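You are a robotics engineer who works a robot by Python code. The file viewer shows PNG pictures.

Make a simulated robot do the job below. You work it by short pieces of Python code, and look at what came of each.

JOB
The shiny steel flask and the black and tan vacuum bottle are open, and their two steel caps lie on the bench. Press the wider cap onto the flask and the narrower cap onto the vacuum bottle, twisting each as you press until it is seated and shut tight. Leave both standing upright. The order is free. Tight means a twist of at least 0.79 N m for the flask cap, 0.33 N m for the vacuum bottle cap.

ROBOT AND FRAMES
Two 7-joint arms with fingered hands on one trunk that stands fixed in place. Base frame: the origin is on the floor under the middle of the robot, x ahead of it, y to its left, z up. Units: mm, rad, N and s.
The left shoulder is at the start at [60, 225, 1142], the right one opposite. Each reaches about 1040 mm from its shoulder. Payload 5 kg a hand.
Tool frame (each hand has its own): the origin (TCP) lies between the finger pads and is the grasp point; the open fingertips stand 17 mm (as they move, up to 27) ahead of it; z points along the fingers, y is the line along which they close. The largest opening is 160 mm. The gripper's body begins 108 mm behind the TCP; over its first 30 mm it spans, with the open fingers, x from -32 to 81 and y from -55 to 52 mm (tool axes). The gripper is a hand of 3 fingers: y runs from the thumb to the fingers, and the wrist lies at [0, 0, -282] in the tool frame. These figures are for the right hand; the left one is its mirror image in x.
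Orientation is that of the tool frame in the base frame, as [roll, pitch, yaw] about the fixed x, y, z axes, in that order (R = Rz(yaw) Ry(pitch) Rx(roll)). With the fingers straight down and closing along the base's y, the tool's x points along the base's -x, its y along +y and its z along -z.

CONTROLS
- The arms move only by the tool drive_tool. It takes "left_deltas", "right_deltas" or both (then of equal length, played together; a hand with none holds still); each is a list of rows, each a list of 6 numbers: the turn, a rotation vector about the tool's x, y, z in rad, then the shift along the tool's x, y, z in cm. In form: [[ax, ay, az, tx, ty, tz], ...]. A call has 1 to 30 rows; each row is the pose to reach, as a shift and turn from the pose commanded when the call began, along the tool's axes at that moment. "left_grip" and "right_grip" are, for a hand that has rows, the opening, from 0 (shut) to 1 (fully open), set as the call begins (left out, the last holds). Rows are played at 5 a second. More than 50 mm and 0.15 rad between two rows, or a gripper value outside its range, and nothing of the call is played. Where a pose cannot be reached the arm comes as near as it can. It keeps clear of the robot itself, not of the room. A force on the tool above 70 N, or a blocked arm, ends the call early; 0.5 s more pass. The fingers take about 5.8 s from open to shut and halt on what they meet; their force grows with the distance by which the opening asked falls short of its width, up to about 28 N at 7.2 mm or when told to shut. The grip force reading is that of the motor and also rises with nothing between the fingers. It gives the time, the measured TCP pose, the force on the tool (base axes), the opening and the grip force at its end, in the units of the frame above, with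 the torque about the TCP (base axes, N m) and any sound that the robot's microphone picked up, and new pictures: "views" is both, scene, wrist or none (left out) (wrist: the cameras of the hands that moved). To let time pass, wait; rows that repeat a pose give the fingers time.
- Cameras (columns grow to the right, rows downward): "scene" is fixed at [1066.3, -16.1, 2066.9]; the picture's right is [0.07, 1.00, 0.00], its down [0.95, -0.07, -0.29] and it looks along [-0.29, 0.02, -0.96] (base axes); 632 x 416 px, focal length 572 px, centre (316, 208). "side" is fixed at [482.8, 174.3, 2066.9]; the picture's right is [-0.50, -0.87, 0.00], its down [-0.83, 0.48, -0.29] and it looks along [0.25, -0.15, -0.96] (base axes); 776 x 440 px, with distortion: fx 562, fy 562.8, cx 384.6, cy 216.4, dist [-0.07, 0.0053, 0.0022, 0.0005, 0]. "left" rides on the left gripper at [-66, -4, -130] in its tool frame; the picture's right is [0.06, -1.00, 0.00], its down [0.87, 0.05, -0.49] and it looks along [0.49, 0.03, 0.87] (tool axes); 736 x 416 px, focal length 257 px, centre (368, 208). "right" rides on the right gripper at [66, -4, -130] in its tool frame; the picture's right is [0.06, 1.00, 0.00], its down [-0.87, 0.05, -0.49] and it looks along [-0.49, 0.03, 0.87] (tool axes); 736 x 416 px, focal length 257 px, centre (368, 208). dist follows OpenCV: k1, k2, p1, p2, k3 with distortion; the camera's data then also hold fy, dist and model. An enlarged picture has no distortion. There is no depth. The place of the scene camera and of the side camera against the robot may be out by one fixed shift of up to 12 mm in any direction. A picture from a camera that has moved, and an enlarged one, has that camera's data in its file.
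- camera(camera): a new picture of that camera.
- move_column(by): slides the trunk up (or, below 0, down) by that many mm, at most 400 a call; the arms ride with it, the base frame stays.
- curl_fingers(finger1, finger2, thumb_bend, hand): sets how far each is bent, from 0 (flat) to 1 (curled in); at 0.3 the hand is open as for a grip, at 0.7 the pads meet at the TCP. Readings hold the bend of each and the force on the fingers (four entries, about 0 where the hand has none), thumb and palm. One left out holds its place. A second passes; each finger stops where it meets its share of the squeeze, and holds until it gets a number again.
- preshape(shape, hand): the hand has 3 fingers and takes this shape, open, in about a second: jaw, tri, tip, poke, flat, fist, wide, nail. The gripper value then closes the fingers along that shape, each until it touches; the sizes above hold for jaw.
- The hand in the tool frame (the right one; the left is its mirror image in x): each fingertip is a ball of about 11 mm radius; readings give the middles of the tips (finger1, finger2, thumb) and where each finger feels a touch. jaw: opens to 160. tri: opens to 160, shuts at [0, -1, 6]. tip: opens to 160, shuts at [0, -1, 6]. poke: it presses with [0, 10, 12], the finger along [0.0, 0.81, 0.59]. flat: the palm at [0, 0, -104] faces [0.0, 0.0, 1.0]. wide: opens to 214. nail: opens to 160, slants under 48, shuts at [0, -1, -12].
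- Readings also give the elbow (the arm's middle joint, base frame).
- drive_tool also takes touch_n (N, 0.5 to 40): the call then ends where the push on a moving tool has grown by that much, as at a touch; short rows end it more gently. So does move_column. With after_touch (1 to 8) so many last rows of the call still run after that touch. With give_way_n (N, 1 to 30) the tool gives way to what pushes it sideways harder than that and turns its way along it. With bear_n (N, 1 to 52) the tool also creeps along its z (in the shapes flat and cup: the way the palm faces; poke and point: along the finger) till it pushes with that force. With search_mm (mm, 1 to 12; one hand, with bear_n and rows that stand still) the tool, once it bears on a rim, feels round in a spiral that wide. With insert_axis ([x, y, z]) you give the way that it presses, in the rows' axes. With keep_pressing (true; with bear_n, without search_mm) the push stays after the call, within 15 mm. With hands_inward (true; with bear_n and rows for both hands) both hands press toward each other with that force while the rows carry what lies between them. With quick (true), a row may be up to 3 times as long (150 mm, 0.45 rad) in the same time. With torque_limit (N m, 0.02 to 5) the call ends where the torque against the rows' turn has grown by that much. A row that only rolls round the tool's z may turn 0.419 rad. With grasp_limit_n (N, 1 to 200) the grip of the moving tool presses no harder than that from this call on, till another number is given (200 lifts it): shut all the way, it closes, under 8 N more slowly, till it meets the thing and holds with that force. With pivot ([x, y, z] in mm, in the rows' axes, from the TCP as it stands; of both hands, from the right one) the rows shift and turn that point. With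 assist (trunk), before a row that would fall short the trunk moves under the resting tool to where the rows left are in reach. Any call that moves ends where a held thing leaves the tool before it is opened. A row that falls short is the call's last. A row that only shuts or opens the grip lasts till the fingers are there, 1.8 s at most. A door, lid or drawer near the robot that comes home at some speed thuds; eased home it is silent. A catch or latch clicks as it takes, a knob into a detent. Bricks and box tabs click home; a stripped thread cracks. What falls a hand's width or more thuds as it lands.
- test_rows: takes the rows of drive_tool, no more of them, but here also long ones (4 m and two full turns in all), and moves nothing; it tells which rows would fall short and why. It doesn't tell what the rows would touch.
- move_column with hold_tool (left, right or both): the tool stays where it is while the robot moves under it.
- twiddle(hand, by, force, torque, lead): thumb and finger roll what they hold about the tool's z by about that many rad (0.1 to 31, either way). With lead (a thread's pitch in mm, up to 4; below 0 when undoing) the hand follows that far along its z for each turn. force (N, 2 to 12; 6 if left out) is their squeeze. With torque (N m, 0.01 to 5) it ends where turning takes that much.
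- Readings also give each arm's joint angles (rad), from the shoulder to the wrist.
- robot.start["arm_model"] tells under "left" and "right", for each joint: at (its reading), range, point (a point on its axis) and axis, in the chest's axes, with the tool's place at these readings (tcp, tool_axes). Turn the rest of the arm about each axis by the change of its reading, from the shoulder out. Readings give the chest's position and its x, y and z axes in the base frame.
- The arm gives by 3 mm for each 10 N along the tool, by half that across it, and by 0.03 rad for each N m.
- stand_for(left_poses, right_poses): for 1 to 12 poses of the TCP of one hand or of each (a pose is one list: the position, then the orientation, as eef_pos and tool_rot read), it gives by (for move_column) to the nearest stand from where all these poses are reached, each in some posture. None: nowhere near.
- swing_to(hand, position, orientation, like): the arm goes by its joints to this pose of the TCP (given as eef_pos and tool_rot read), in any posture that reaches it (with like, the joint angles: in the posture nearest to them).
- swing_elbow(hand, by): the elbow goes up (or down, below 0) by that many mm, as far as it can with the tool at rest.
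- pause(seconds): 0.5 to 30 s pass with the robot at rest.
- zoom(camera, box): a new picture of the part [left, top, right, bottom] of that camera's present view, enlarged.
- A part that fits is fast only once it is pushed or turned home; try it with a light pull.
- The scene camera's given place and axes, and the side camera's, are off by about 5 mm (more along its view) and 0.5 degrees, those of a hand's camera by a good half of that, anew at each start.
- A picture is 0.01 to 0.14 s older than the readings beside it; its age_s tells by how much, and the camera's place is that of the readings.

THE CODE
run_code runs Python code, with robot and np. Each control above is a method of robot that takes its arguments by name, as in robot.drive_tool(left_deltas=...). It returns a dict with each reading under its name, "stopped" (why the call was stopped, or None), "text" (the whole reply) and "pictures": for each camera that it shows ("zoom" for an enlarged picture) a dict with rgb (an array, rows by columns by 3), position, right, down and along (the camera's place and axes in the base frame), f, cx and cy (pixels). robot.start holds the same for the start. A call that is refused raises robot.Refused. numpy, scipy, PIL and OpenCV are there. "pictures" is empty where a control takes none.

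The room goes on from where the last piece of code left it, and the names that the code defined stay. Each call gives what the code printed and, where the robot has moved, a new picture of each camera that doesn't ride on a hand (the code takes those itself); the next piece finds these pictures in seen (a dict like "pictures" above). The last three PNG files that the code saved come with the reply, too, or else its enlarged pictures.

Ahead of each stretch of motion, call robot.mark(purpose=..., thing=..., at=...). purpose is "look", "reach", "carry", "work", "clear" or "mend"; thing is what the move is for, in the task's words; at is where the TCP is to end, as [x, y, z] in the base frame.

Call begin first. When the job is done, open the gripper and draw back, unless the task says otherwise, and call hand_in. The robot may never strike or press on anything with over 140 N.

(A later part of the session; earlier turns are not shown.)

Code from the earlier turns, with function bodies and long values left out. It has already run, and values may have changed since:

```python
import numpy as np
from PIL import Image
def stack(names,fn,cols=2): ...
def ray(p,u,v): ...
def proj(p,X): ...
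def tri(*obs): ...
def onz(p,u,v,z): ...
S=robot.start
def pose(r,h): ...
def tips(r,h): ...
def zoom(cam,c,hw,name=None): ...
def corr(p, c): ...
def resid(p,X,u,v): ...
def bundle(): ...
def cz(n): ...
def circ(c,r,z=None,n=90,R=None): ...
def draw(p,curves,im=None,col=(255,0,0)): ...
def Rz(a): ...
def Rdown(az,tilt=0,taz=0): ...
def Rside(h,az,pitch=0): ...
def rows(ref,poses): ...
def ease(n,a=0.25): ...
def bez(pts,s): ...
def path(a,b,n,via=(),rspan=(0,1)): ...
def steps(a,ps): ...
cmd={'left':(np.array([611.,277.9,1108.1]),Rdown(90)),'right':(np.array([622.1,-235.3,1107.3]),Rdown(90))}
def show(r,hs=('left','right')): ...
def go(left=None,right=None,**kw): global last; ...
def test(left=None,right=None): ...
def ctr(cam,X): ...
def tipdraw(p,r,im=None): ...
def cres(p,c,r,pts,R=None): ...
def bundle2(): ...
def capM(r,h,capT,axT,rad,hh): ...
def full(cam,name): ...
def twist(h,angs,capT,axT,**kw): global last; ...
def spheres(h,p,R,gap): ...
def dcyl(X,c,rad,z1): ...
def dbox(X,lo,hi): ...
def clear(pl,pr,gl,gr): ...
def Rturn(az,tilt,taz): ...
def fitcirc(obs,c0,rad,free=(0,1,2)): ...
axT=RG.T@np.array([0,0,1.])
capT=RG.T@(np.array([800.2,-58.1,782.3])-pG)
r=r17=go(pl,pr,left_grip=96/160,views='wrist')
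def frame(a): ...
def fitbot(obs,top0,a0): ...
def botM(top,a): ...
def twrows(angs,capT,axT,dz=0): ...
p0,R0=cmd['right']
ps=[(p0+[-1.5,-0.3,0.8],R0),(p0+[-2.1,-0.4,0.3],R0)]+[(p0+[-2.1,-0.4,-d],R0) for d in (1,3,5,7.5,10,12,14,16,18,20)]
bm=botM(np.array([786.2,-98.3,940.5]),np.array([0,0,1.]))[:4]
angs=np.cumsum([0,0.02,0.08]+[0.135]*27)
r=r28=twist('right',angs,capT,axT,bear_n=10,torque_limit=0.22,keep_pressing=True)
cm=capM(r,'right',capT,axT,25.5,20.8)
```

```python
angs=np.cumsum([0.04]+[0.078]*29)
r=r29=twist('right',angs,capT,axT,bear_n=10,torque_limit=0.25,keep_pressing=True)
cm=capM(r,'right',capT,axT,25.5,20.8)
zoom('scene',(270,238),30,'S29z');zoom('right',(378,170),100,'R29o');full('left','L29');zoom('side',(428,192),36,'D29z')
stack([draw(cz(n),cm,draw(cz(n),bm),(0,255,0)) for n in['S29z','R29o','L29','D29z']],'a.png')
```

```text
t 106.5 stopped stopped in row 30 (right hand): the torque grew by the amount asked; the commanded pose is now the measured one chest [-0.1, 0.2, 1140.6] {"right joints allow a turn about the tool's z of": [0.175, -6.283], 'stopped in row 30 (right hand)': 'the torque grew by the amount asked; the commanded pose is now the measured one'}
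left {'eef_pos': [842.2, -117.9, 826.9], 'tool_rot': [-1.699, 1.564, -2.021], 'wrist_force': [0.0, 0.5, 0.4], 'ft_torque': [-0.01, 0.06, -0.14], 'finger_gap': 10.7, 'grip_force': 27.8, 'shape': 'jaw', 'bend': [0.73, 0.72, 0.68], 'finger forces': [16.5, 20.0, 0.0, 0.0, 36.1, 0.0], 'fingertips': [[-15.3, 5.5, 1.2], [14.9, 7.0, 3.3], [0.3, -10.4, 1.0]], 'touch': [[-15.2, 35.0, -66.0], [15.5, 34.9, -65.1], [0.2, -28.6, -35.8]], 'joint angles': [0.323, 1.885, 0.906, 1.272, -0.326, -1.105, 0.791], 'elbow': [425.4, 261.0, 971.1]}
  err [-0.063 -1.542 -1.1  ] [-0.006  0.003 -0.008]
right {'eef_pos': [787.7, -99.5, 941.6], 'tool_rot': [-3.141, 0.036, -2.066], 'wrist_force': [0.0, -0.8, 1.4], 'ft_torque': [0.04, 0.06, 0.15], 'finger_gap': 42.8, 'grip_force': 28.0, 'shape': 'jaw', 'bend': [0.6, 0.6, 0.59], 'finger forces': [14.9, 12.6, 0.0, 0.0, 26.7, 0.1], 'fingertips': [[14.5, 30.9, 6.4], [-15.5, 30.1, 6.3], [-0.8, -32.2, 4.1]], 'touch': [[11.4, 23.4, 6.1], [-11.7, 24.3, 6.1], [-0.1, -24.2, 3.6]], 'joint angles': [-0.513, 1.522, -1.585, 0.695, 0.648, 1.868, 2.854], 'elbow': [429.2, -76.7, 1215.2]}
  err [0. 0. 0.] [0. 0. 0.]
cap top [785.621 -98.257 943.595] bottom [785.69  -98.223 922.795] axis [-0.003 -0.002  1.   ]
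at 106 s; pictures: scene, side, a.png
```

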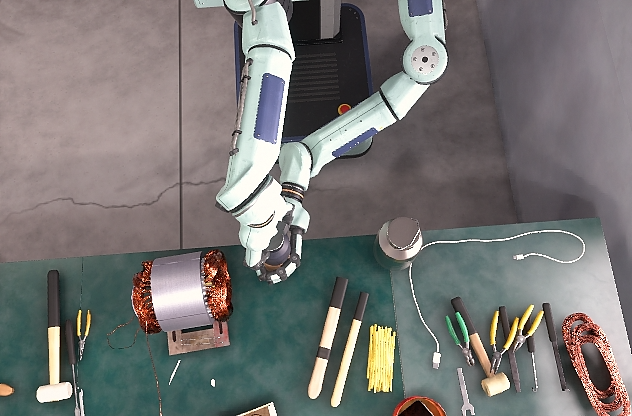

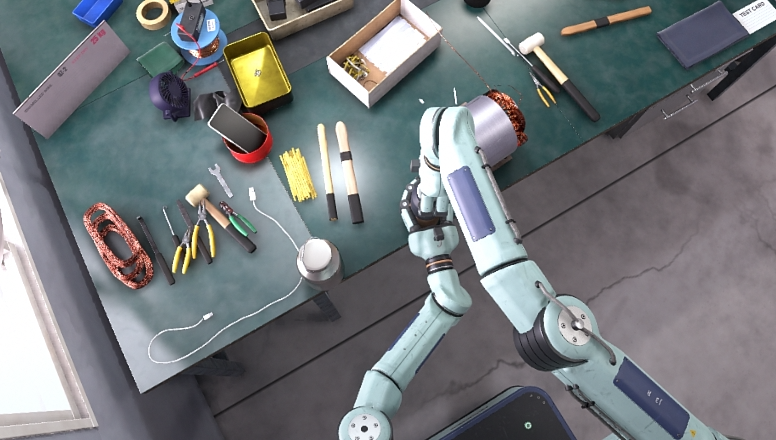

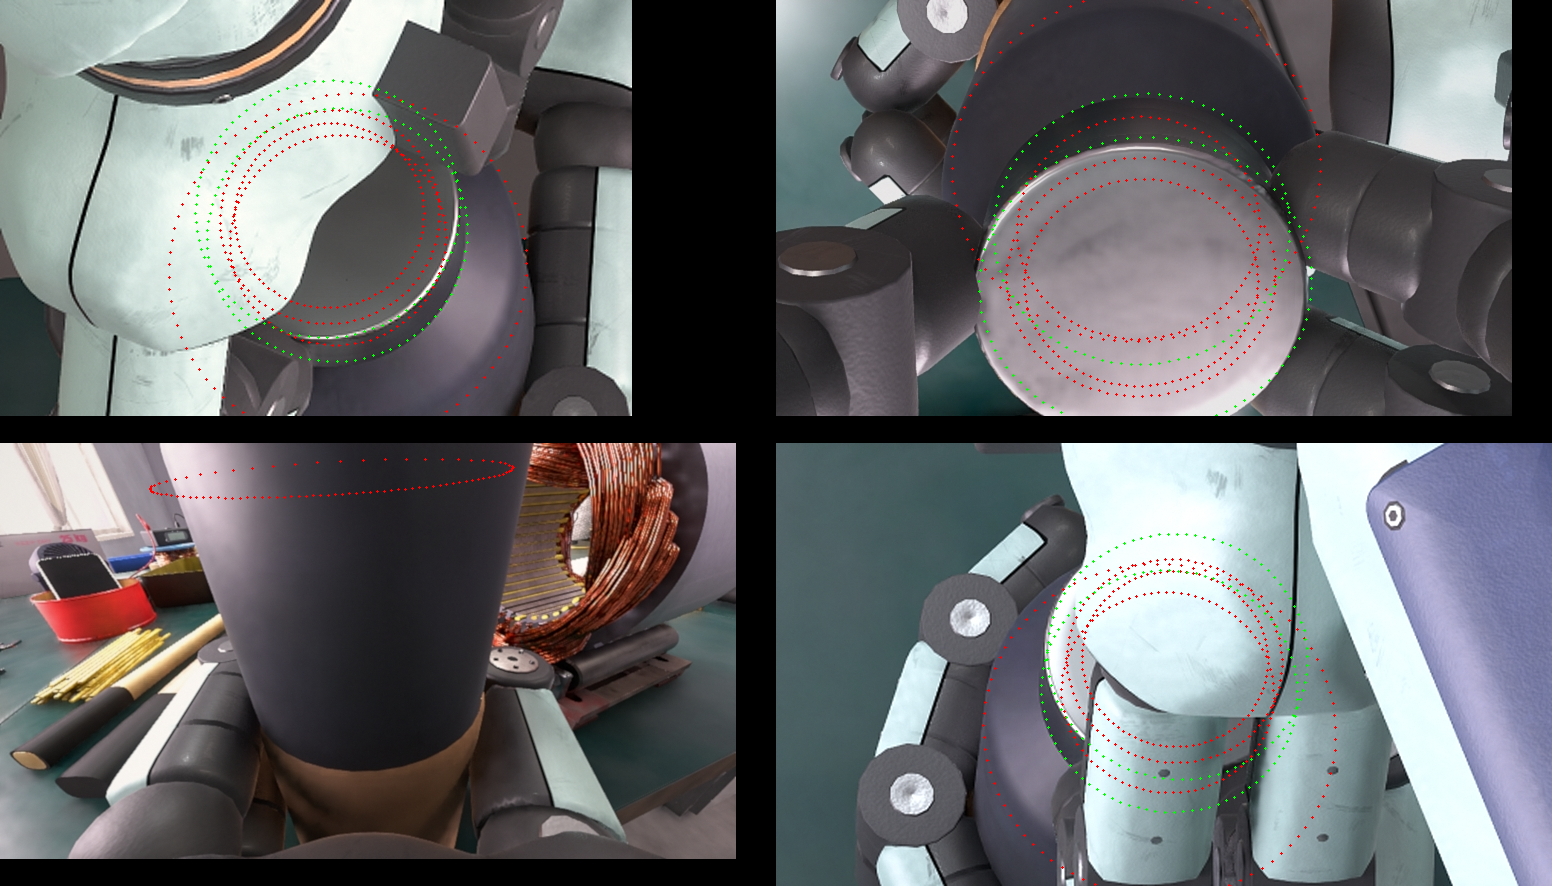

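```python
angs=np.cumsum([0.0]+[0.015]*9)
r=r30=twist('right',angs,capT,axT,bear_n=10,torque_limit=0.35,keep_pressing=True)
cm=capM(r,'right',capT,axT,25.5,20.8)
print([l for l in r['text'].split('\n') if not l.startswith(('left_','right_'))])
zoom('scene',(270,238),30,'S30z');zoom('right',(378,170),100,'R30o')
stack([draw(cz(n),cm,draw(cz(n),bm),(0,255,0)) for n in['S30z','R30o']],'a.png')
```

```text
t 110.3 stopped None chest [-0.4, 0.0, 1140.7] {"right joints allow a turn about the tool's z of": [0.0, -6.283]}
left {'eef_pos': [843.8, -118.6, 827.4], 'tool_rot': [-1.215, 1.569, -1.545], 'wrist_force': [2.2, 2.3, 0.4], 'ft_torque': [0.05, 0.0, -0.46], 'finger_gap': 10.5, 'grip_force': 28.0, 'shape': 'jaw', 'bend': [0.73, 0.72, 0.73], 'finger forces': [13.7, 21.1, 0.0, 0.0, 34.4, 0.0], 'fingertips': [[-15.5, 5.5, 0.3], [14.9, 7.0, 3.3], [0.1, -9.2, 0.3]], 'touch': [[-14.8, 35.1, -64.0], [14.8, 35.5, -65.2], [0.4, -29.1, -39.0]], 'joint angles': [0.323, 1.881, 0.901, 1.269, -0.337, -1.094, 0.798], 'elbow': [423.3, 258.7, 975.9]}
  err [ 1.537 -2.242 -0.6  ] [-0.002 -0.    -0.016]
right {'eef_pos': [787.0, -100.5, 940.4], 'tool_rot': [3.139, 0.039, -2.192], 'wrist_force': [-2.7, 0.0, 10.2], 'still pressing with': 10, 'ft_torque': [0.1, 0.19, 0.4], 'finger_gap': 42.7, 'grip_force': 28.0, 'shape': 'jaw', 'bend': [0.6, 0.6, 0.59], 'finger forces': [17.2, 14.1, 0.0, 0.0, 27.4, 0.0], 'fingertips': [[14.5, 30.9, 6.4], [-15.5, 30.1, 6.3], [-0.8, -32.2, 4.1]], 'touch': [[11.6, 24.0, 6.1], [-12.1, 24.0, 6.2], [0.3, -23.2, 4.1]], 'joint angles': [-0.513, 1.529, -1.6, 0.698, 0.661, 1.873, 2.974], 'elbow': [428.0, -77.2, 1214.4]}
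  err [0. 0. 0.] [0. 0. 0.]
cap top [785.095 -99.014 942.403] bottom [785.151 -98.9   921.603] axis [-0.003 -0.005  1.   ]
['time_s: 110.3', "right joints allow a turn about the tool's z of: [0.0, -6.283]", 'trunk travel left (down, up): [-529.0, 61.0]', 'chest position: [-0.4, 0.0, 1140.7]', 'chest axes: [[1.0, 0.0, 0.0003], [0.0, 1.0, 0.0002], [-0.0003, -0.0002, 1.0]]']
at 110 s; pictures: scene, side, a.png
```

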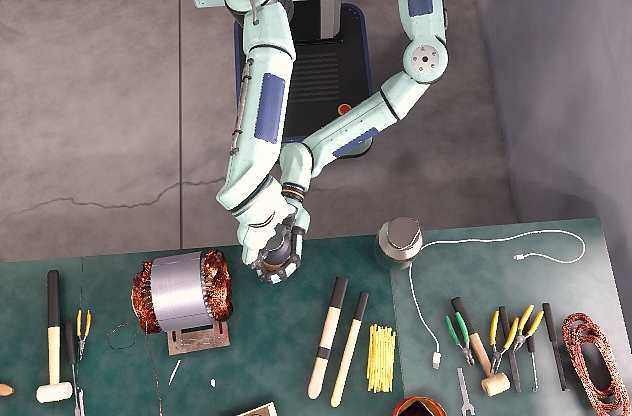

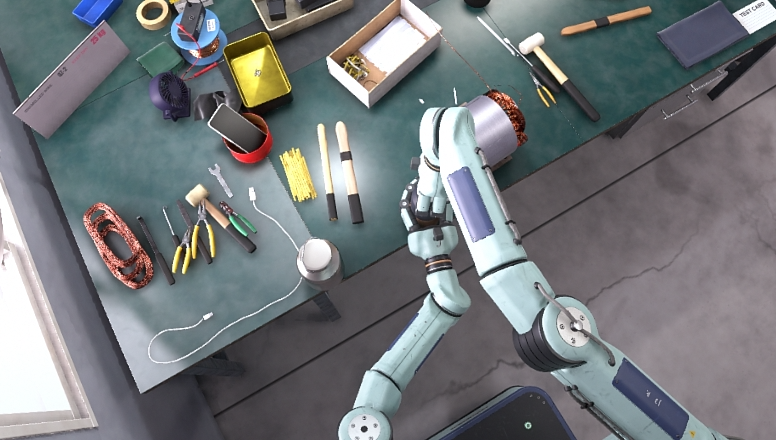

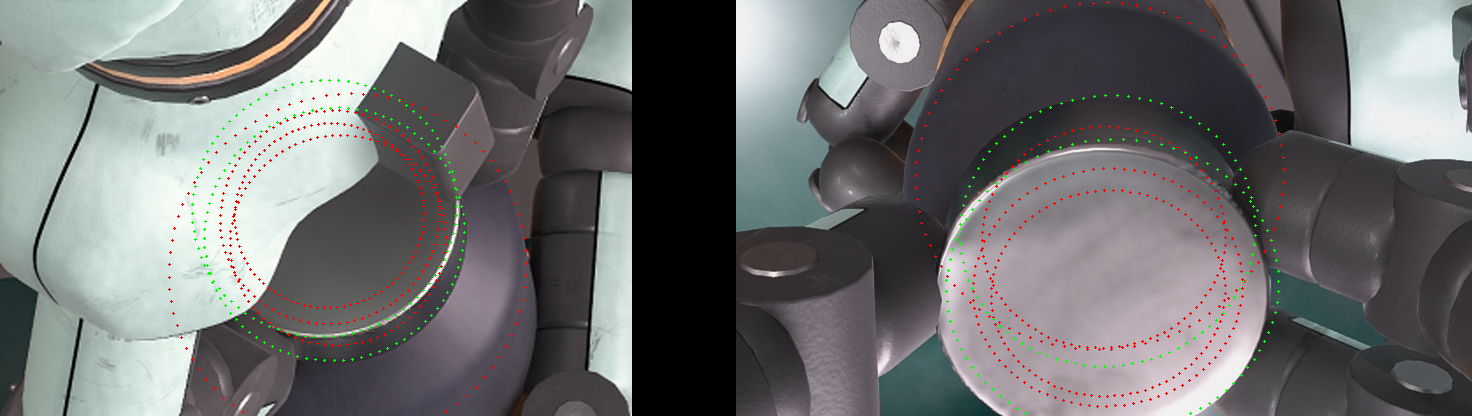

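```python
robot.mark(purpose='work',thing='narrower cap',at=[787,-100,940])
p,R=pose(r30,'left');piv=R.T@(np.array([787.3,-99.2,p[2]])-p);print(piv)
r=r31=robot.drive_tool(left_deltas=[[-a,0,0,0,0,0] for a in(0.014,0.028,0.042)],pivot=[float(v) for v in piv])
show(r);print([l for l in r['text'].split('\n') if not l.startswith(('left_','right_'))])
```

```text
[ -0.037   0.045 -59.738]
t 111.1 stopped None chest [-0.5, 0.2, 1140.9] {"left joints allow a turn about the tool's z of": [3.665, -2.443]}
left {'eef_pos': [844.0, -116.8, 826.8], 'tool_rot': [-0.312, 1.568, -0.608], 'wrist_force': [1.7, 0.1, -0.2], 'ft_torque': [0.04, 0.09, -0.53], 'finger_gap': 10.2, 'grip_force': 27.6, 'shape': 'jaw', 'bend': [0.73, 0.72, 0.73], 'finger forces': [12.9, 19.8, 0.1, 0.0, 34.7, 0.0], 'fingertips': [[-15.5, 5.5, 0.3], [15.0, 5.9, 3.0], [0.1, -9.2, 0.3]], 'touch': [[-14.6, 35.0, -64.3], [15.0, 34.6, -63.5], [-0.8, -28.7, -38.9]], 'joint angles': [0.291, 1.869, 0.867, 1.258, -0.274, -1.157, 0.833], 'elbow': [432.6, 250.9, 979.9]}
  err [ 1.737 -0.442 -1.2  ] [-0.002 -0.002  0.018]
right {'eef_pos': [786.9, -100.5, 940.3], 'tool_rot': [3.139, 0.039, -2.192], 'wrist_force': [-4.0, -0.3, 9.0], 'still pressing with': 10, 'ft_torque': [0.12, 0.09, 0.45], 'finger_gap': 42.7, 'grip_force': 28.0, 'shape': 'jaw', 'bend': [0.6, 0.6, 0.59], 'finger forces': [16.9, 13.7, 0.0, 0.0, 27.7, 0.1], 'fingertips': [[14.5, 30.9, 6.4], [-15.5, 30.1, 6.3], [-0.8, -32.2, 4.1]], 'touch': [[11.3, 23.7, 5.9], [-12.6, 23.7, 6.7], [1.1, -23.9, 3.9]], 'joint angles': [-0.513, 1.529, -1.6, 0.7, 0.661, 1.871, 2.972], 'elbow': [428.0, -77.2, 1214.4]}
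  err [-0.1  0.  -0.1] [0. 0. 0.]
['time_s: 111.1', "left joints allow a turn about the tool's z of: [3.665, -2.443]", 'trunk travel left (down, up): [-529.0, 61.0]', 'chest position: [-0.5, 0.2, 1140.9]', 'chest axes: [[1.0, -0.0002, 0.0004], [0.0002, 1.0, 0.0], [-0.0004, 0.0, 1.0]]']
at 111 s; pictures: scene, side
```

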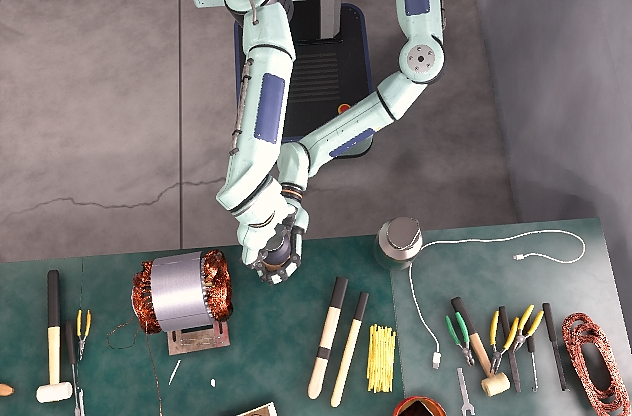

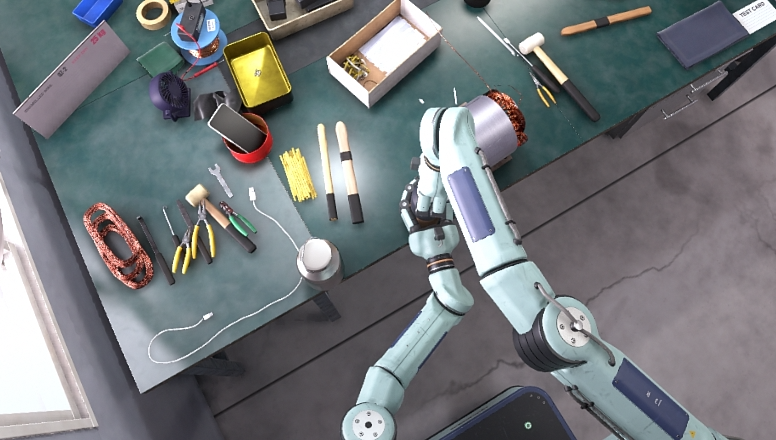

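```python
robot.mark(purpose='clear',thing='narrower cap',at=[680,-200,1080])
r=r32=robot.drive_tool(right_deltas=[[0]*6],right_grip=76/160)
cmd['right']=pose(r,'right');cmd['left']=pose(r,'left');show(r)
p,R=pose(r17,'left')
for nm,uv in(('thumb dip outer',(184,128)),('thumb pip outer',(200,28)),('thumb tip outer',(160,213))):
    print(nm,R.T@(onz(cz('S17'),*uv,p[2]+12)-p))
zoom('scene',(275,250),45,'S32');zoom('right',(378,170),130,'R32o');full('left','L32');zoom('side',(428,200),50,'D32')
bm=botM(np.array([787.,-99.,940.5]),np.array([0,0,1.]))
stack([draw(cz(n),bm[3:]+[circ([787,-99,943.5],25.5)]) for n in['S32','R32o','L32','D32']],'a.png')
c0,C0=cmd['left'];gB=C0.T@(np.array([787.5,-99.3,c0[2]])-c0);g0=c0+C0@gB
az=np.degrees(np.arctan2(C0[1,2],C0[0,2]));print(gB,az)
g1=np.array([900.,-96.,g0[2]+2.5])
n=13;s=ease(n,0.35)
G=bez([g0,g0+[0,0,22],(g0+g1)/2+[0,0,5],g1+[0,0,18],g1],s)
pl=[cmd['left']]*4+[(g-Rz((-10-az)*u)@C0@gB,Rz((-10-az)*u)@C0) for g,u in zip(G,s)]
q0,Q0=cmd['right']
v=np.interp(np.arange(17),[0,2,11,16],[7,20,18,2])
pr=[(p,Rz(30*u)@Q0) for p,u in zip(bez([q0,q0+[0,0,120],(760,-130,1080),(680,-200,1080)],np.cumsum(v)/v.sum()),np.r_[np.zeros(3),ease(14)])]
test(pl,pr)
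for (p,R),b in zip(pl,pr):
    A,ra=spheres('left',p,R,15);B,rb=spheres('right',*b,76)
    print(p.round(),b[0].round(),(np.linalg.norm(A[:,None]-B[None],axis=2)-ra[:,None]-rb[None]).min().round(),(dbox(A,[780,-400,760],[990,-195,960])-ra).min().round(),(dbox(B,[780,-400,760],[990,-190,960])-rb).min().round())
```

```text
t 112.7 stopped None chest [-0.1, 0.3, 1140.8] {"right joints allow a turn about the tool's z of": [0.0, -6.283]}
left {'eef_pos': [843.5, -114.7, 826.3], 'tool_rot': [-2.762, 1.566, -3.042], 'wrist_force': [0.1, 0.6, 2.1], 'mean force': [1.49, -0.3, 1.3], 'ft_torque': [0.04, 0.15, -0.11], 'finger_gap': 11.2, 'grip_force': 28.4, 'shape': 'jaw', 'bend': [0.73, 0.73, 0.73], 'finger forces': [14.9, 18.6, 0.0, 0.0, 35.6, 0.1], 'fingertips': [[-15.5, 5.5, 0.3], [15.3, 4.9, 1.0], [0.1, -9.2, 0.3]], 'touch': [[-14.7, 35.2, -65.1], [14.8, 34.5, -64.5], [-0.3, -29.2, -39.6]], 'joint angles': [0.288, 1.874, 0.878, 1.26, -0.253, -1.173, 0.817], 'elbow': [426.9, 249.4, 978.9]}
  err [0. 0. 0.] [0. 0. 0.]
right {'eef_pos': [787.9, -100.8, 936.0], 'tool_rot': [-3.14, 0.039, -2.206], 'wrist_force': [0.3, -0.4, 1.0], 'mean force': [-1.18, 0.11, 3.14], 'ft_torque': [0.03, 0.01, 0.02], 'finger_gap': 75.7, 'grip_force': 0.1, 'shape': 'jaw', 'bend': [0.51, 0.51, 0.51], 'finger forces': [0.0, 0.1, 0.1, 0.0, 0.1, 0.0], 'fingertips': [[14.7, 47.7, 6.5], [-15.1, 48.4, 5.5], [0.1, -50.4, 3.6]], 'joint angles': [-0.517, 1.536, -1.602, 0.709, 0.672, 1.859, 2.988], 'elbow': [429.2, -77.3, 1211.0]}
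  err [0. 0. 0.] [0. 0. 0.]
thumb dip outer [-12.007 -73.733 -18.845]
thumb pip outer [-11.88  -86.773 -57.201]
thumb tip outer [-12.123 -66.548  14.96 ]
[  0.26   -0.675 -58.074] -16.043045083371656
left (np.float64(14.673087701276168), 0.012481779118495955)
right (np.float64(19.3301353683478), 0.04986655005698091)
every row is in reach
left fingertips at the last pose, as now bent (base frame): [[959.0, -101.0, 844.0], [959.0, -101.0, 814.0], [955.0, -114.0, 829.0]]
right fingertips at the last pose, as now bent (base frame): [[631.0, -209.0, 1074.0], [635.0, -179.0, 1075.0], [730.0, -205.0, 1077.0]]
[ 844. -115.  826.] [ 788. -101.  943.] 16.0 29.0 36.0
[ 844. -115.  826.] [ 788. -101.  956.] 28.0 29.0 38.0
[ 844. -115.  826.] [ 787. -102.  975.] 46.0 29.0 46.0
[ 844. -115.  826.] [ 785. -104.  994.] 64.0 29.0 52.0
[ 844. -115.  828.] [ 782. -107. 1012.] 81.0 29.0 60.0
[ 846. -114.  832.] [ 777. -112. 1030.] 93.0 28.0 70.0
[ 853. -114.  836.] [ 769. -119. 1045.] 105.0 28.0 80.0
[ 864. -113.  838.] [ 760. -128. 1058.] 116.0 29.0 88.0
[ 878. -112.  839.] [ 748. -139. 1067.] 130.0 29.0 94.0
[ 892. -111.  839.] [ 736. -150. 1073.] 147.0 29.0 97.0
[ 907. -110.  839.] [ 723. -162. 1076.] 157.0 30.0 100.0
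[ 922. -108.  839.] [ 710. -173. 1078.] 166.0 30.0 103.0
[ 936. -107.  838.] [ 700. -183. 1079.] 177.0 30.0 106.0
[ 947. -106.  837.] [ 691. -190. 1080.] 187.0 30.0 109.0
[ 954. -106.  834.] [ 685. -195. 1080.] 196.0 31.0 111.0
[ 957. -106.  830.] [ 681. -199. 1080.] 202.0 31.0 112.0
[ 957. -105.  829.] [ 680. -200. 1080.] 205.0 31.0 113.0
at 113 s; pictures: scene, side, a.png
```

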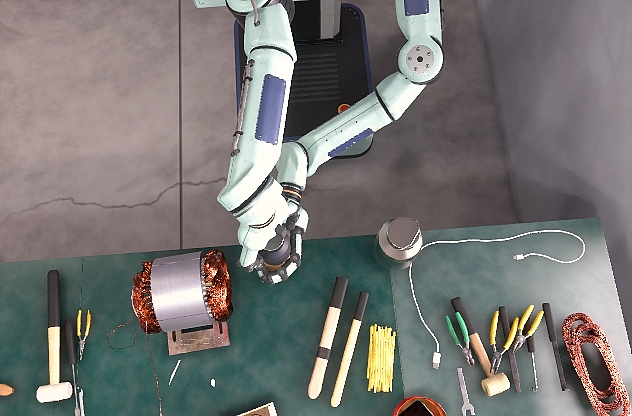

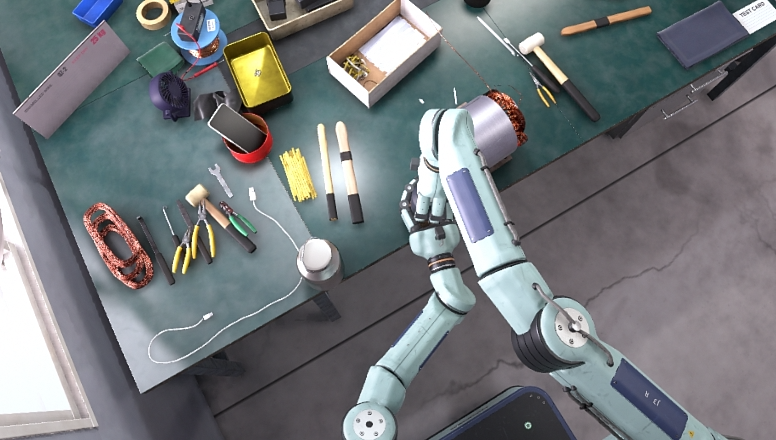

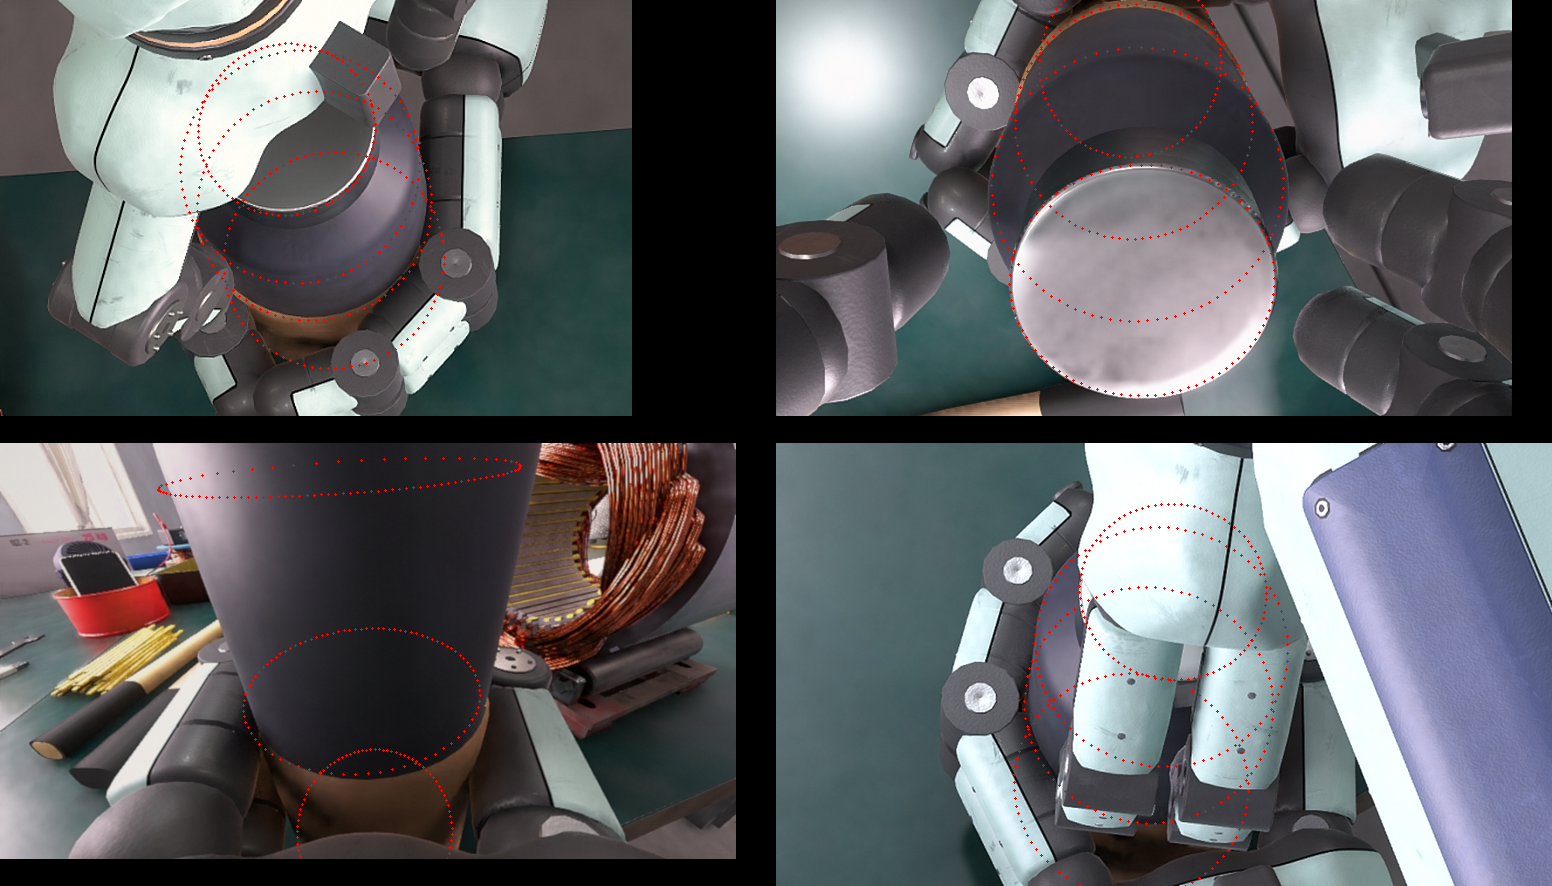

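```python
g1=np.array([900.,-96.,g0[2]+0.3])
G=bez([g0,g0+[0,0,22],(g0+g1)/2+[0,0,6],g1+[0,0,22],g1],s)
pl=[cmd['left']]*4+[(g-Rz((-10-az)*u)@C0@gB,Rz((-10-az)*u)@C0) for g,u in zip(G,s)]
robot.mark(purpose='carry',thing='vacuum bottle',at=[957,-105,827])
r=r33=go(pl,pr)
zoom('scene',(272,300),60,'S33');full('left','L33');zoom('side',(398,160),62,'D33');full('right','R33')
bm=botM(np.array([900.,-96.,940.5]),np.array([0,0,1.]))
stack([draw(cz(n),bm[3:]+[circ([900,-96,943.5],25.5)]) for n in['S33','R33','L33','D33']],'a.png')
```

```text
t 116.6 stopped None chest [0.2, -0.4, 1142.4] {"left joints allow a turn about the tool's z of": [4.538, -2.094], "right joints allow a turn about the tool's z of": [1.571, -6.109]}
left {'eef_pos': [956.0, -105.0, 827.7], 'tool_rot': [-1.653, 1.563, -1.827], 'wrist_force': [1.2, 0.5, -3.4], 'ft_torque': [-0.05, -0.15, 0.0], 'finger_gap': 10.3, 'grip_force': 28.1, 'shape': 'jaw', 'bend': [0.73, 0.73, 0.73], 'finger forces': [16.6, 18.2, 0.0, 0.0, 36.3, 0.0], 'fingertips': [[-15.5, 5.5, 0.3], [15.0, 6.4, 1.9], [0.5, -9.4, 1.0]], 'touch': [[-14.8, 35.1, -64.7], [14.2, 35.1, -64.2], [0.1, -29.5, -39.7]], 'joint angles': [-0.023, 1.972, 0.881, 0.534, -0.33, -0.838, 0.99], 'elbow': [419.4, 127.6, 985.7]}
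  err [-1.31   0.419  1.1  ] [-0.007 -0.003  0.001]
right {'eef_pos': [682.1, -199.7, 1080.7], 'tool_rot': [3.141, 0.04, -1.684], 'wrist_force': [-0.6, 0.2, 0.6], 'ft_torque': [-0.02, -0.03, -0.01], 'finger_gap': 75.7, 'grip_force': 0.1, 'shape': 'jaw', 'bend': [0.51, 0.51, 0.51], 'finger forces': [0.0, 0.0, 0.0, 0.1, 0.1, 0.0], 'fingertips': [[14.7, 47.7, 6.5], [-15.1, 48.4, 5.5], [0.1, -50.4, 3.6]], 'joint angles': [-0.756, 1.178, -1.548, 1.244, 0.34, 1.838, 2.162], 'elbow': [354.9, -60.8, 1361.9]}
  err [2.1 0.3 0.7] [ 0.001  0.002 -0.002]
at 117 s; pictures: scene, side, a.png
```

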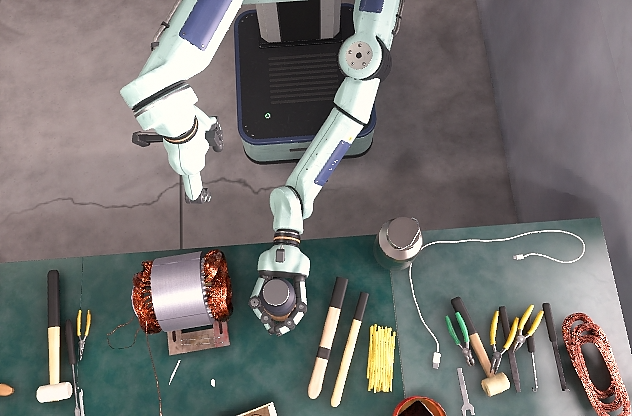

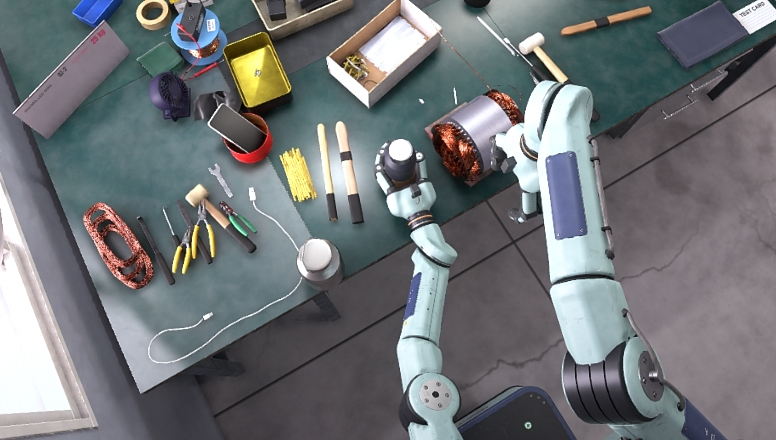

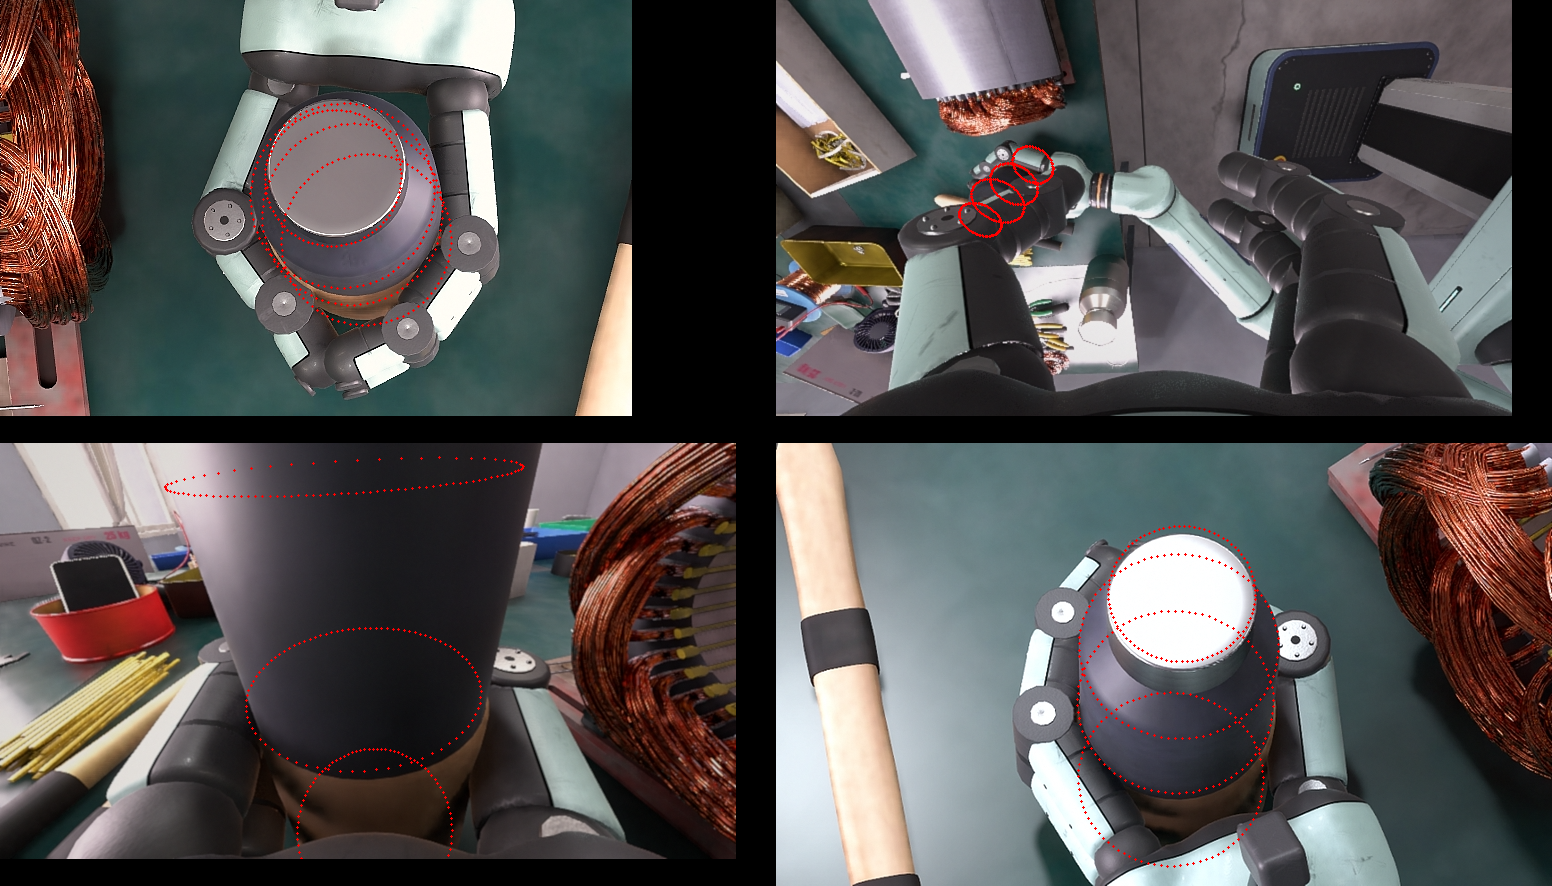

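```python
c0,C0=cmd['left']
r=go([(c0-[0,0,d],C0) for d in(0.8,1.6,2.4,3.2,4.0)],touch_n=2.5)
if r['left_wrist_force'][2]>-1.6:
    robot.mark(purpose='clear',thing='vacuum bottle',at=[680,-20,900])
    r=r34=robot.drive_tool(left_deltas=[[0]*6]*8,left_grip=96/160);cmd['left']=pose(r,'left');show(r,['left'])
zoom('scene',(272,300),60,'S34');full('left','L34');zoom('side',(398,160),62,'D34')
stack([draw(cz(n),bm[3:]+[circ([900,-96,943.5],25.5)]) for n in['S34','L34','D34']],'a.png')
```

```text
t 117.9 stopped stopped in row 4 (left hand): the force on the tool changed by as much as was asked; the commanded pose now lies on the row's line, as far along as the tool got chest [0.3, -0.5, 1142.4] {"left joints allow a turn about the tool's z of": [4.538, -2.094], 'stopped in row 4 (left hand)': "the force on the tool changed by as much as was asked; the commanded pose now lies on the row's line, as far along as the tool got"}
left {'eef_pos': [956.1, -105.2, 827.5], 'tool_rot': [-1.786, 1.564, -1.961], 'wrist_force': [0.3, 0.6, -3.0], 'ft_torque': [-0.04, -0.12, -0.01], 'finger_gap': 10.3, 'grip_force': 28.3, 'shape': 'jaw', 'bend': [0.73, 0.72, 0.73], 'finger forces': [16.7, 18.2, 0.1, 0.1, 36.5, 0.1], 'fingertips': [[-15.5, 5.5, 0.3], [15.0, 6.4, 1.9], [0.5, -9.4, 1.0]], 'touch': [[-14.9, 34.3, -64.9], [15.4, 35.3, -65.3], [-0.3, -28.5, -39.5]], 'joint angles': [-0.023, 1.97, 0.881, 0.534, -0.33, -0.838, 0.988], 'elbow': [419.2, 127.2, 982.8]}
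  err [0. 0. 0.] [0. 0. 0.]
at 118 s; pictures: scene, side, a.png
```

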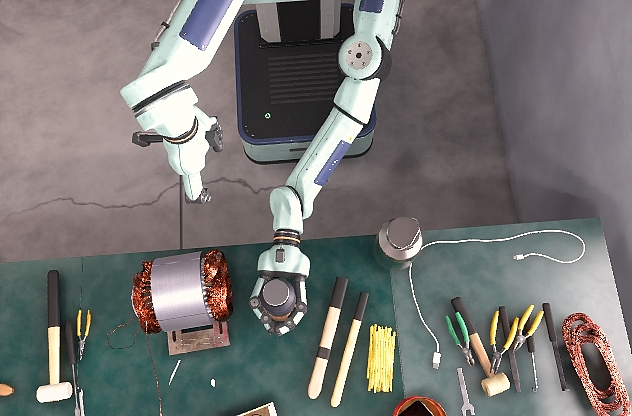

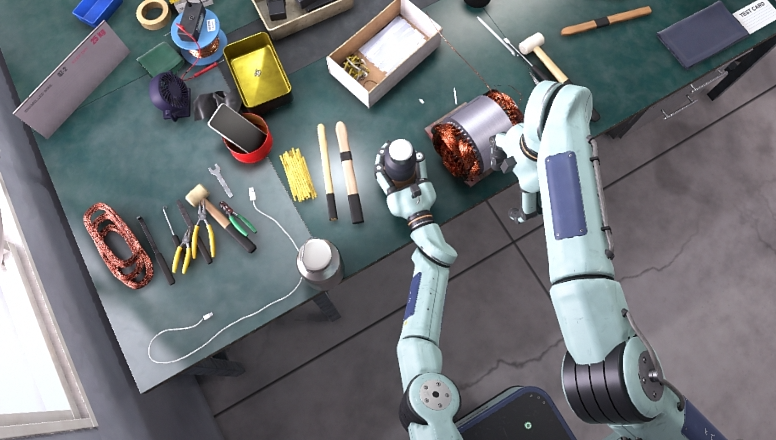

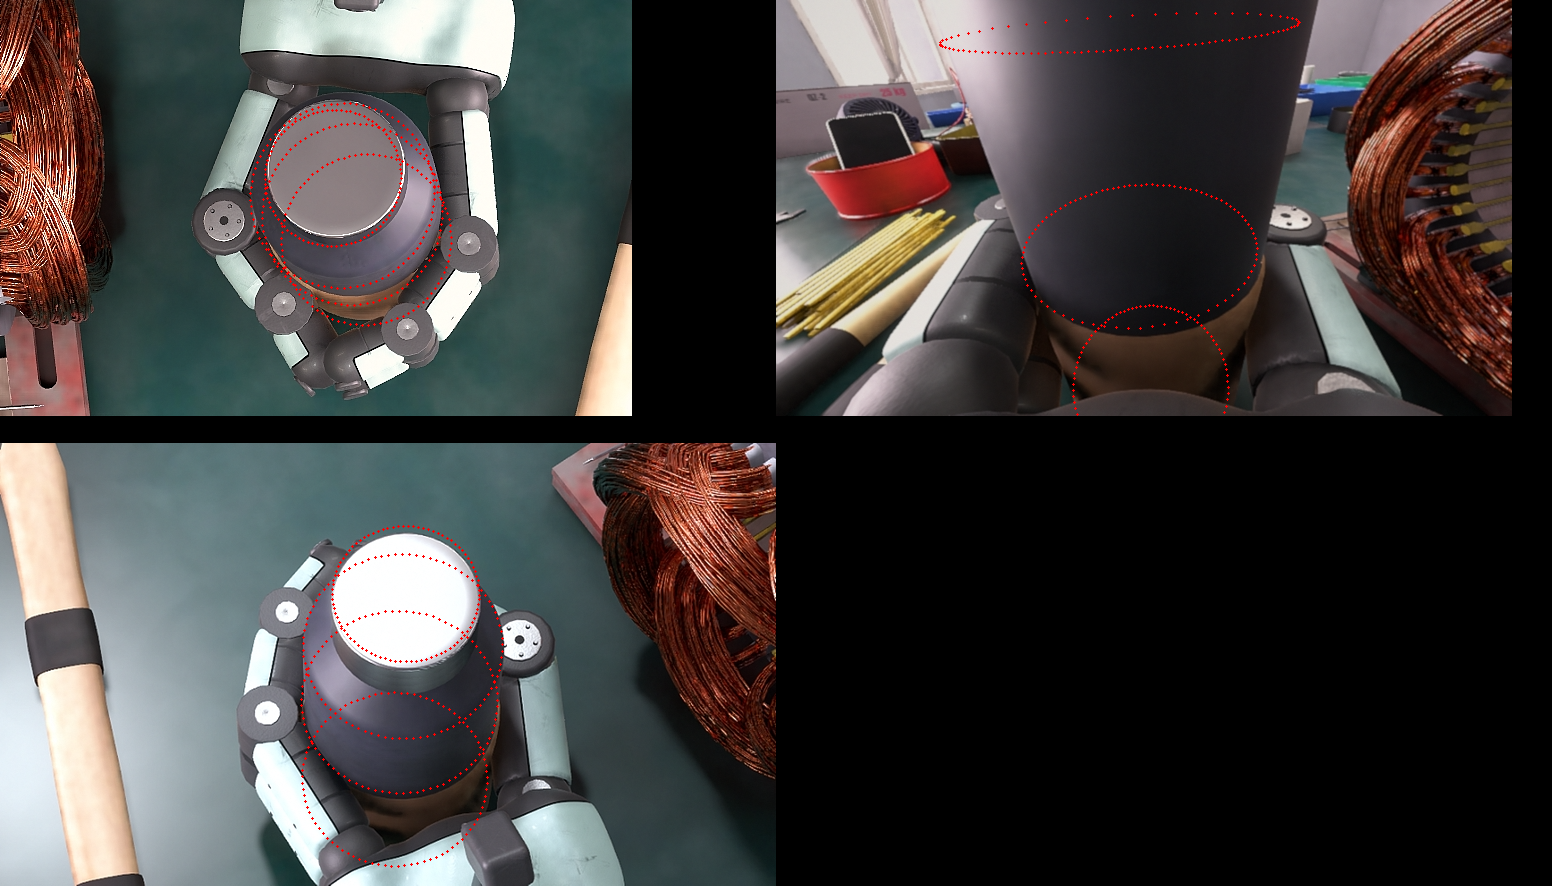

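```python
robot.mark(purpose='clear',thing='vacuum bottle',at=[680,-20,900])
c0,C0=cmd['left']
r=r34=go([(c0-[0,0,1.3],C0)]*15,left_grip=96/160)
zoom('scene',(272,300),60,'S34');full('left','L34');zoom('side',(398,160),62,'D34')
stack([draw(cz(n),bm[3:]+[circ([900,-96,943.5],25.5)]) for n in['S34','L34','D34']],'a.png')
```

```text
t 121.0 stopped None chest [0.1, -0.4, 1142.4] {"left joints allow a turn about the tool's z of": [4.538, -2.094]}
left {'eef_pos': [957.4, -104.2, 824.9], 'tool_rot': [-1.641, 1.564, -1.807], 'wrist_force': [-0.3, 0.3, -0.7], 'mean force': [-0.17, 0.0, 0.34], 'ft_torque': [0.01, 0.02, 0.0], 'finger_gap': 94.7, 'grip_force': 0.0, 'shape': 'jaw', 'bend': [0.46, 0.46, 0.47], 'finger forces': [0.0, 0.1, 0.0, 0.0, 0.2, 0.0], 'fingertips': [[-15.5, 57.8, 5.9], [15.0, 58.2, 5.4], [-0.2, -59.5, 5.2]], 'joint angles': [-0.035, 1.981, 0.881, 0.506, -0.33, -0.834, 0.993], 'elbow': [416.7, 121.9, 985.4]}
  err [ 1.3  1.  -1.3] [-0.    -0.001  0.009]
at 121 s; pictures: scene, side, a.png
```

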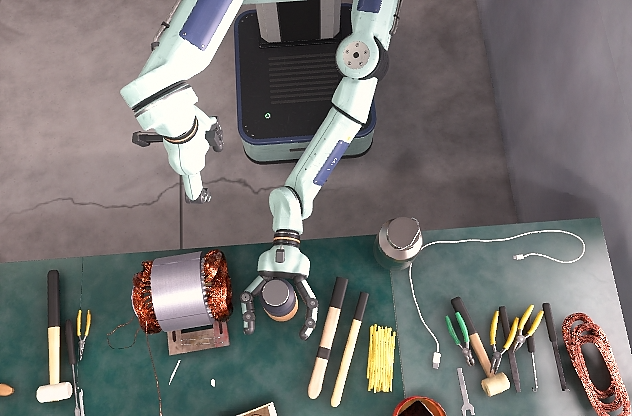

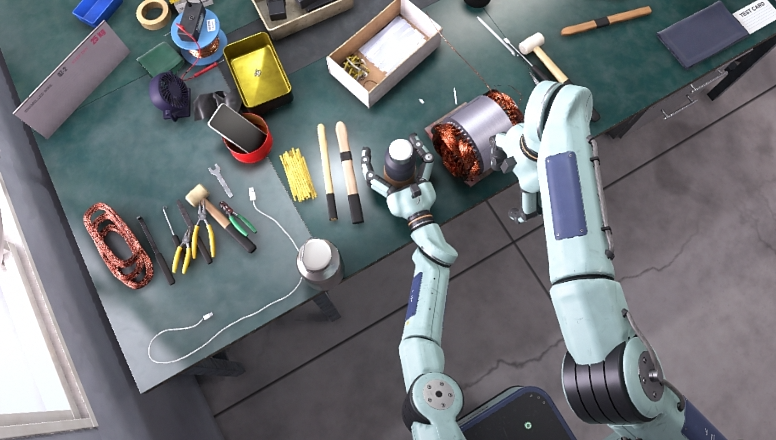

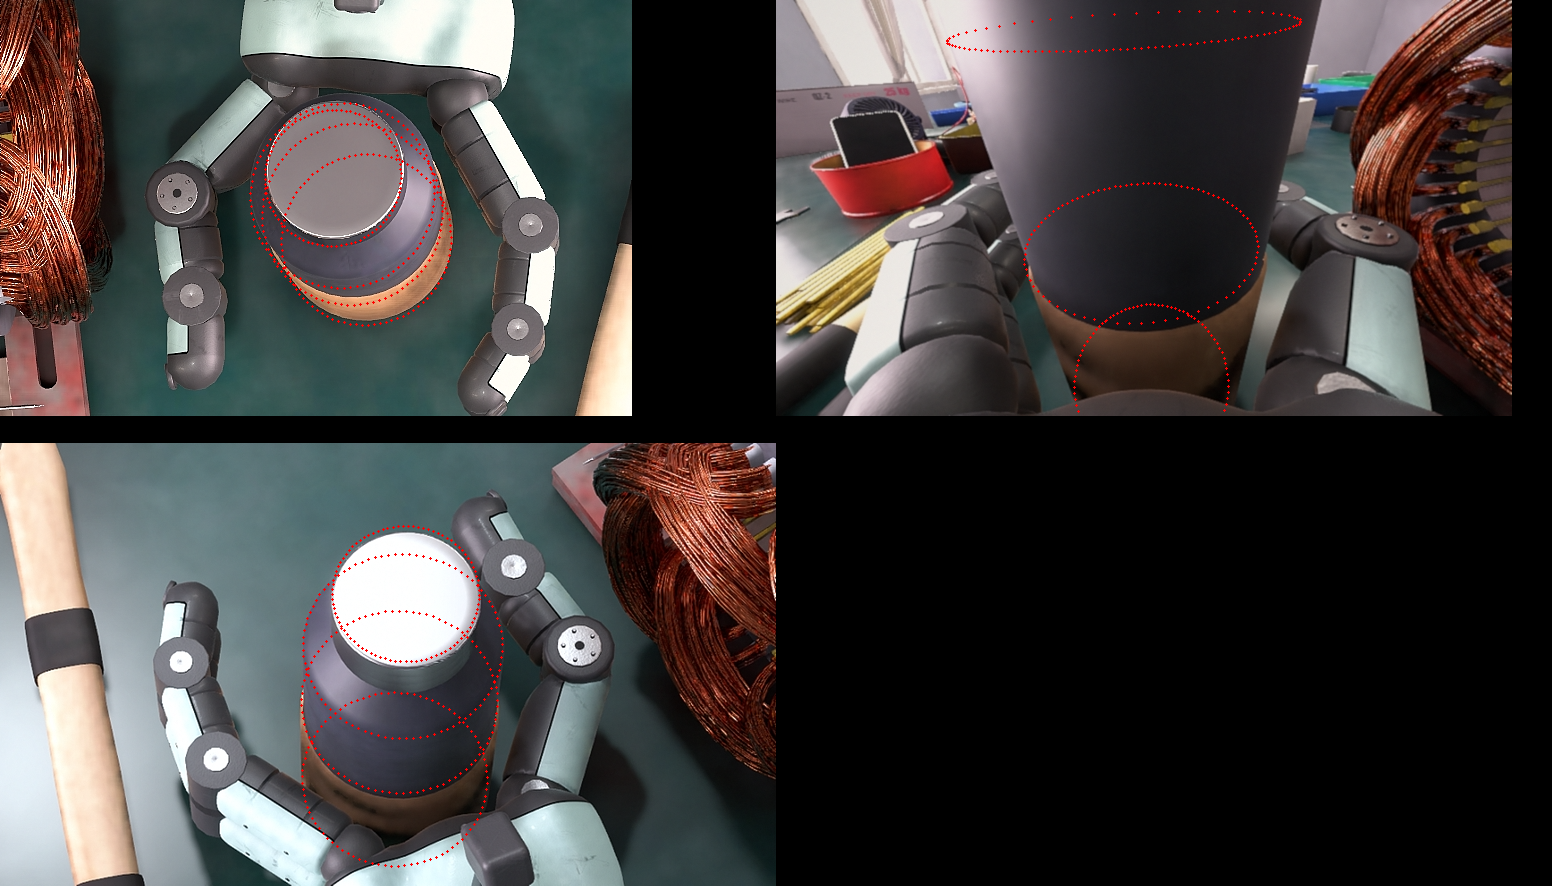

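```python
c0,C0=cmd['left']
e=c0-250*C0[:,2]+[0,0,55]
robot.mark(purpose='clear',thing='vacuum bottle',at=[float(v) for v in e.round()])
r=r35=go(path(cmd['left'],(e,C0),14,via=[c0-130*C0[:,2]+[0,0,10]]))
print([l for l in r['text'].split('\n') if not l.startswith(('left_','right_'))])
zoom('left',ctr('left',np.array([899,-96,915.])),70,'L35z');full('left','L35');zoom('scene',(340,275),100,'S35');zoom('side',(365,210),150,'D35')
stack(['L35z','L35','S35','D35'],'a.png')
a=S['pictures']['scene']['rgb'].astype(int);b=robot.camera(camera='scene')['pictures']['scene']['rgb'].astype(int)
Image.fromarray(np.clip(np.abs(a-b)*3,0,255).astype(np.uint8)).resize((1264,832)).save('b.png')
```

```text
t 124.2 stopped None chest [0.1, -0.3, 1142.9] {"left joints allow a turn about the tool's z of": [5.236, -2.618]}
left {'eef_pos': [712.1, -62.5, 880.1], 'tool_rot': [-1.715, 1.564, -1.881], 'wrist_force': [-0.6, 0.3, 0.3], 'ft_torque': [-0.02, 0.03, 0.01], 'finger_gap': 94.6, 'grip_force': 0.1, 'shape': 'jaw', 'bend': [0.46, 0.46, 0.47], 'finger forces': [0.1, 0.0, 0.0, 0.1, 0.0, 0.1], 'fingertips': [[-15.5, 57.8, 5.9], [15.0, 58.2, 5.4], [-0.2, -59.5, 5.2]], 'joint angles': [0.522, 1.864, 0.904, 1.855, -0.04, -1.693, 0.681], 'elbow': [401.6, 328.9, 957.1]}
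  err [ 2.181 -0.828 -1.463] [-0.    -0.     0.009]
['time_s: 124.2', "left joints allow a turn about the tool's z of: [5.236, -2.618]", 'trunk travel left (down, up): [-530.0, 60.0]', 'chest position: [0.1, -0.3, 1142.9]', 'chest axes: [[1.0, 0.0, -0.0001], [0.0, 1.0, -0.0001], [0.0001, 0.0001, 1.0]]']
at 124 s; pictures: scene, side, a.png, b.png
```

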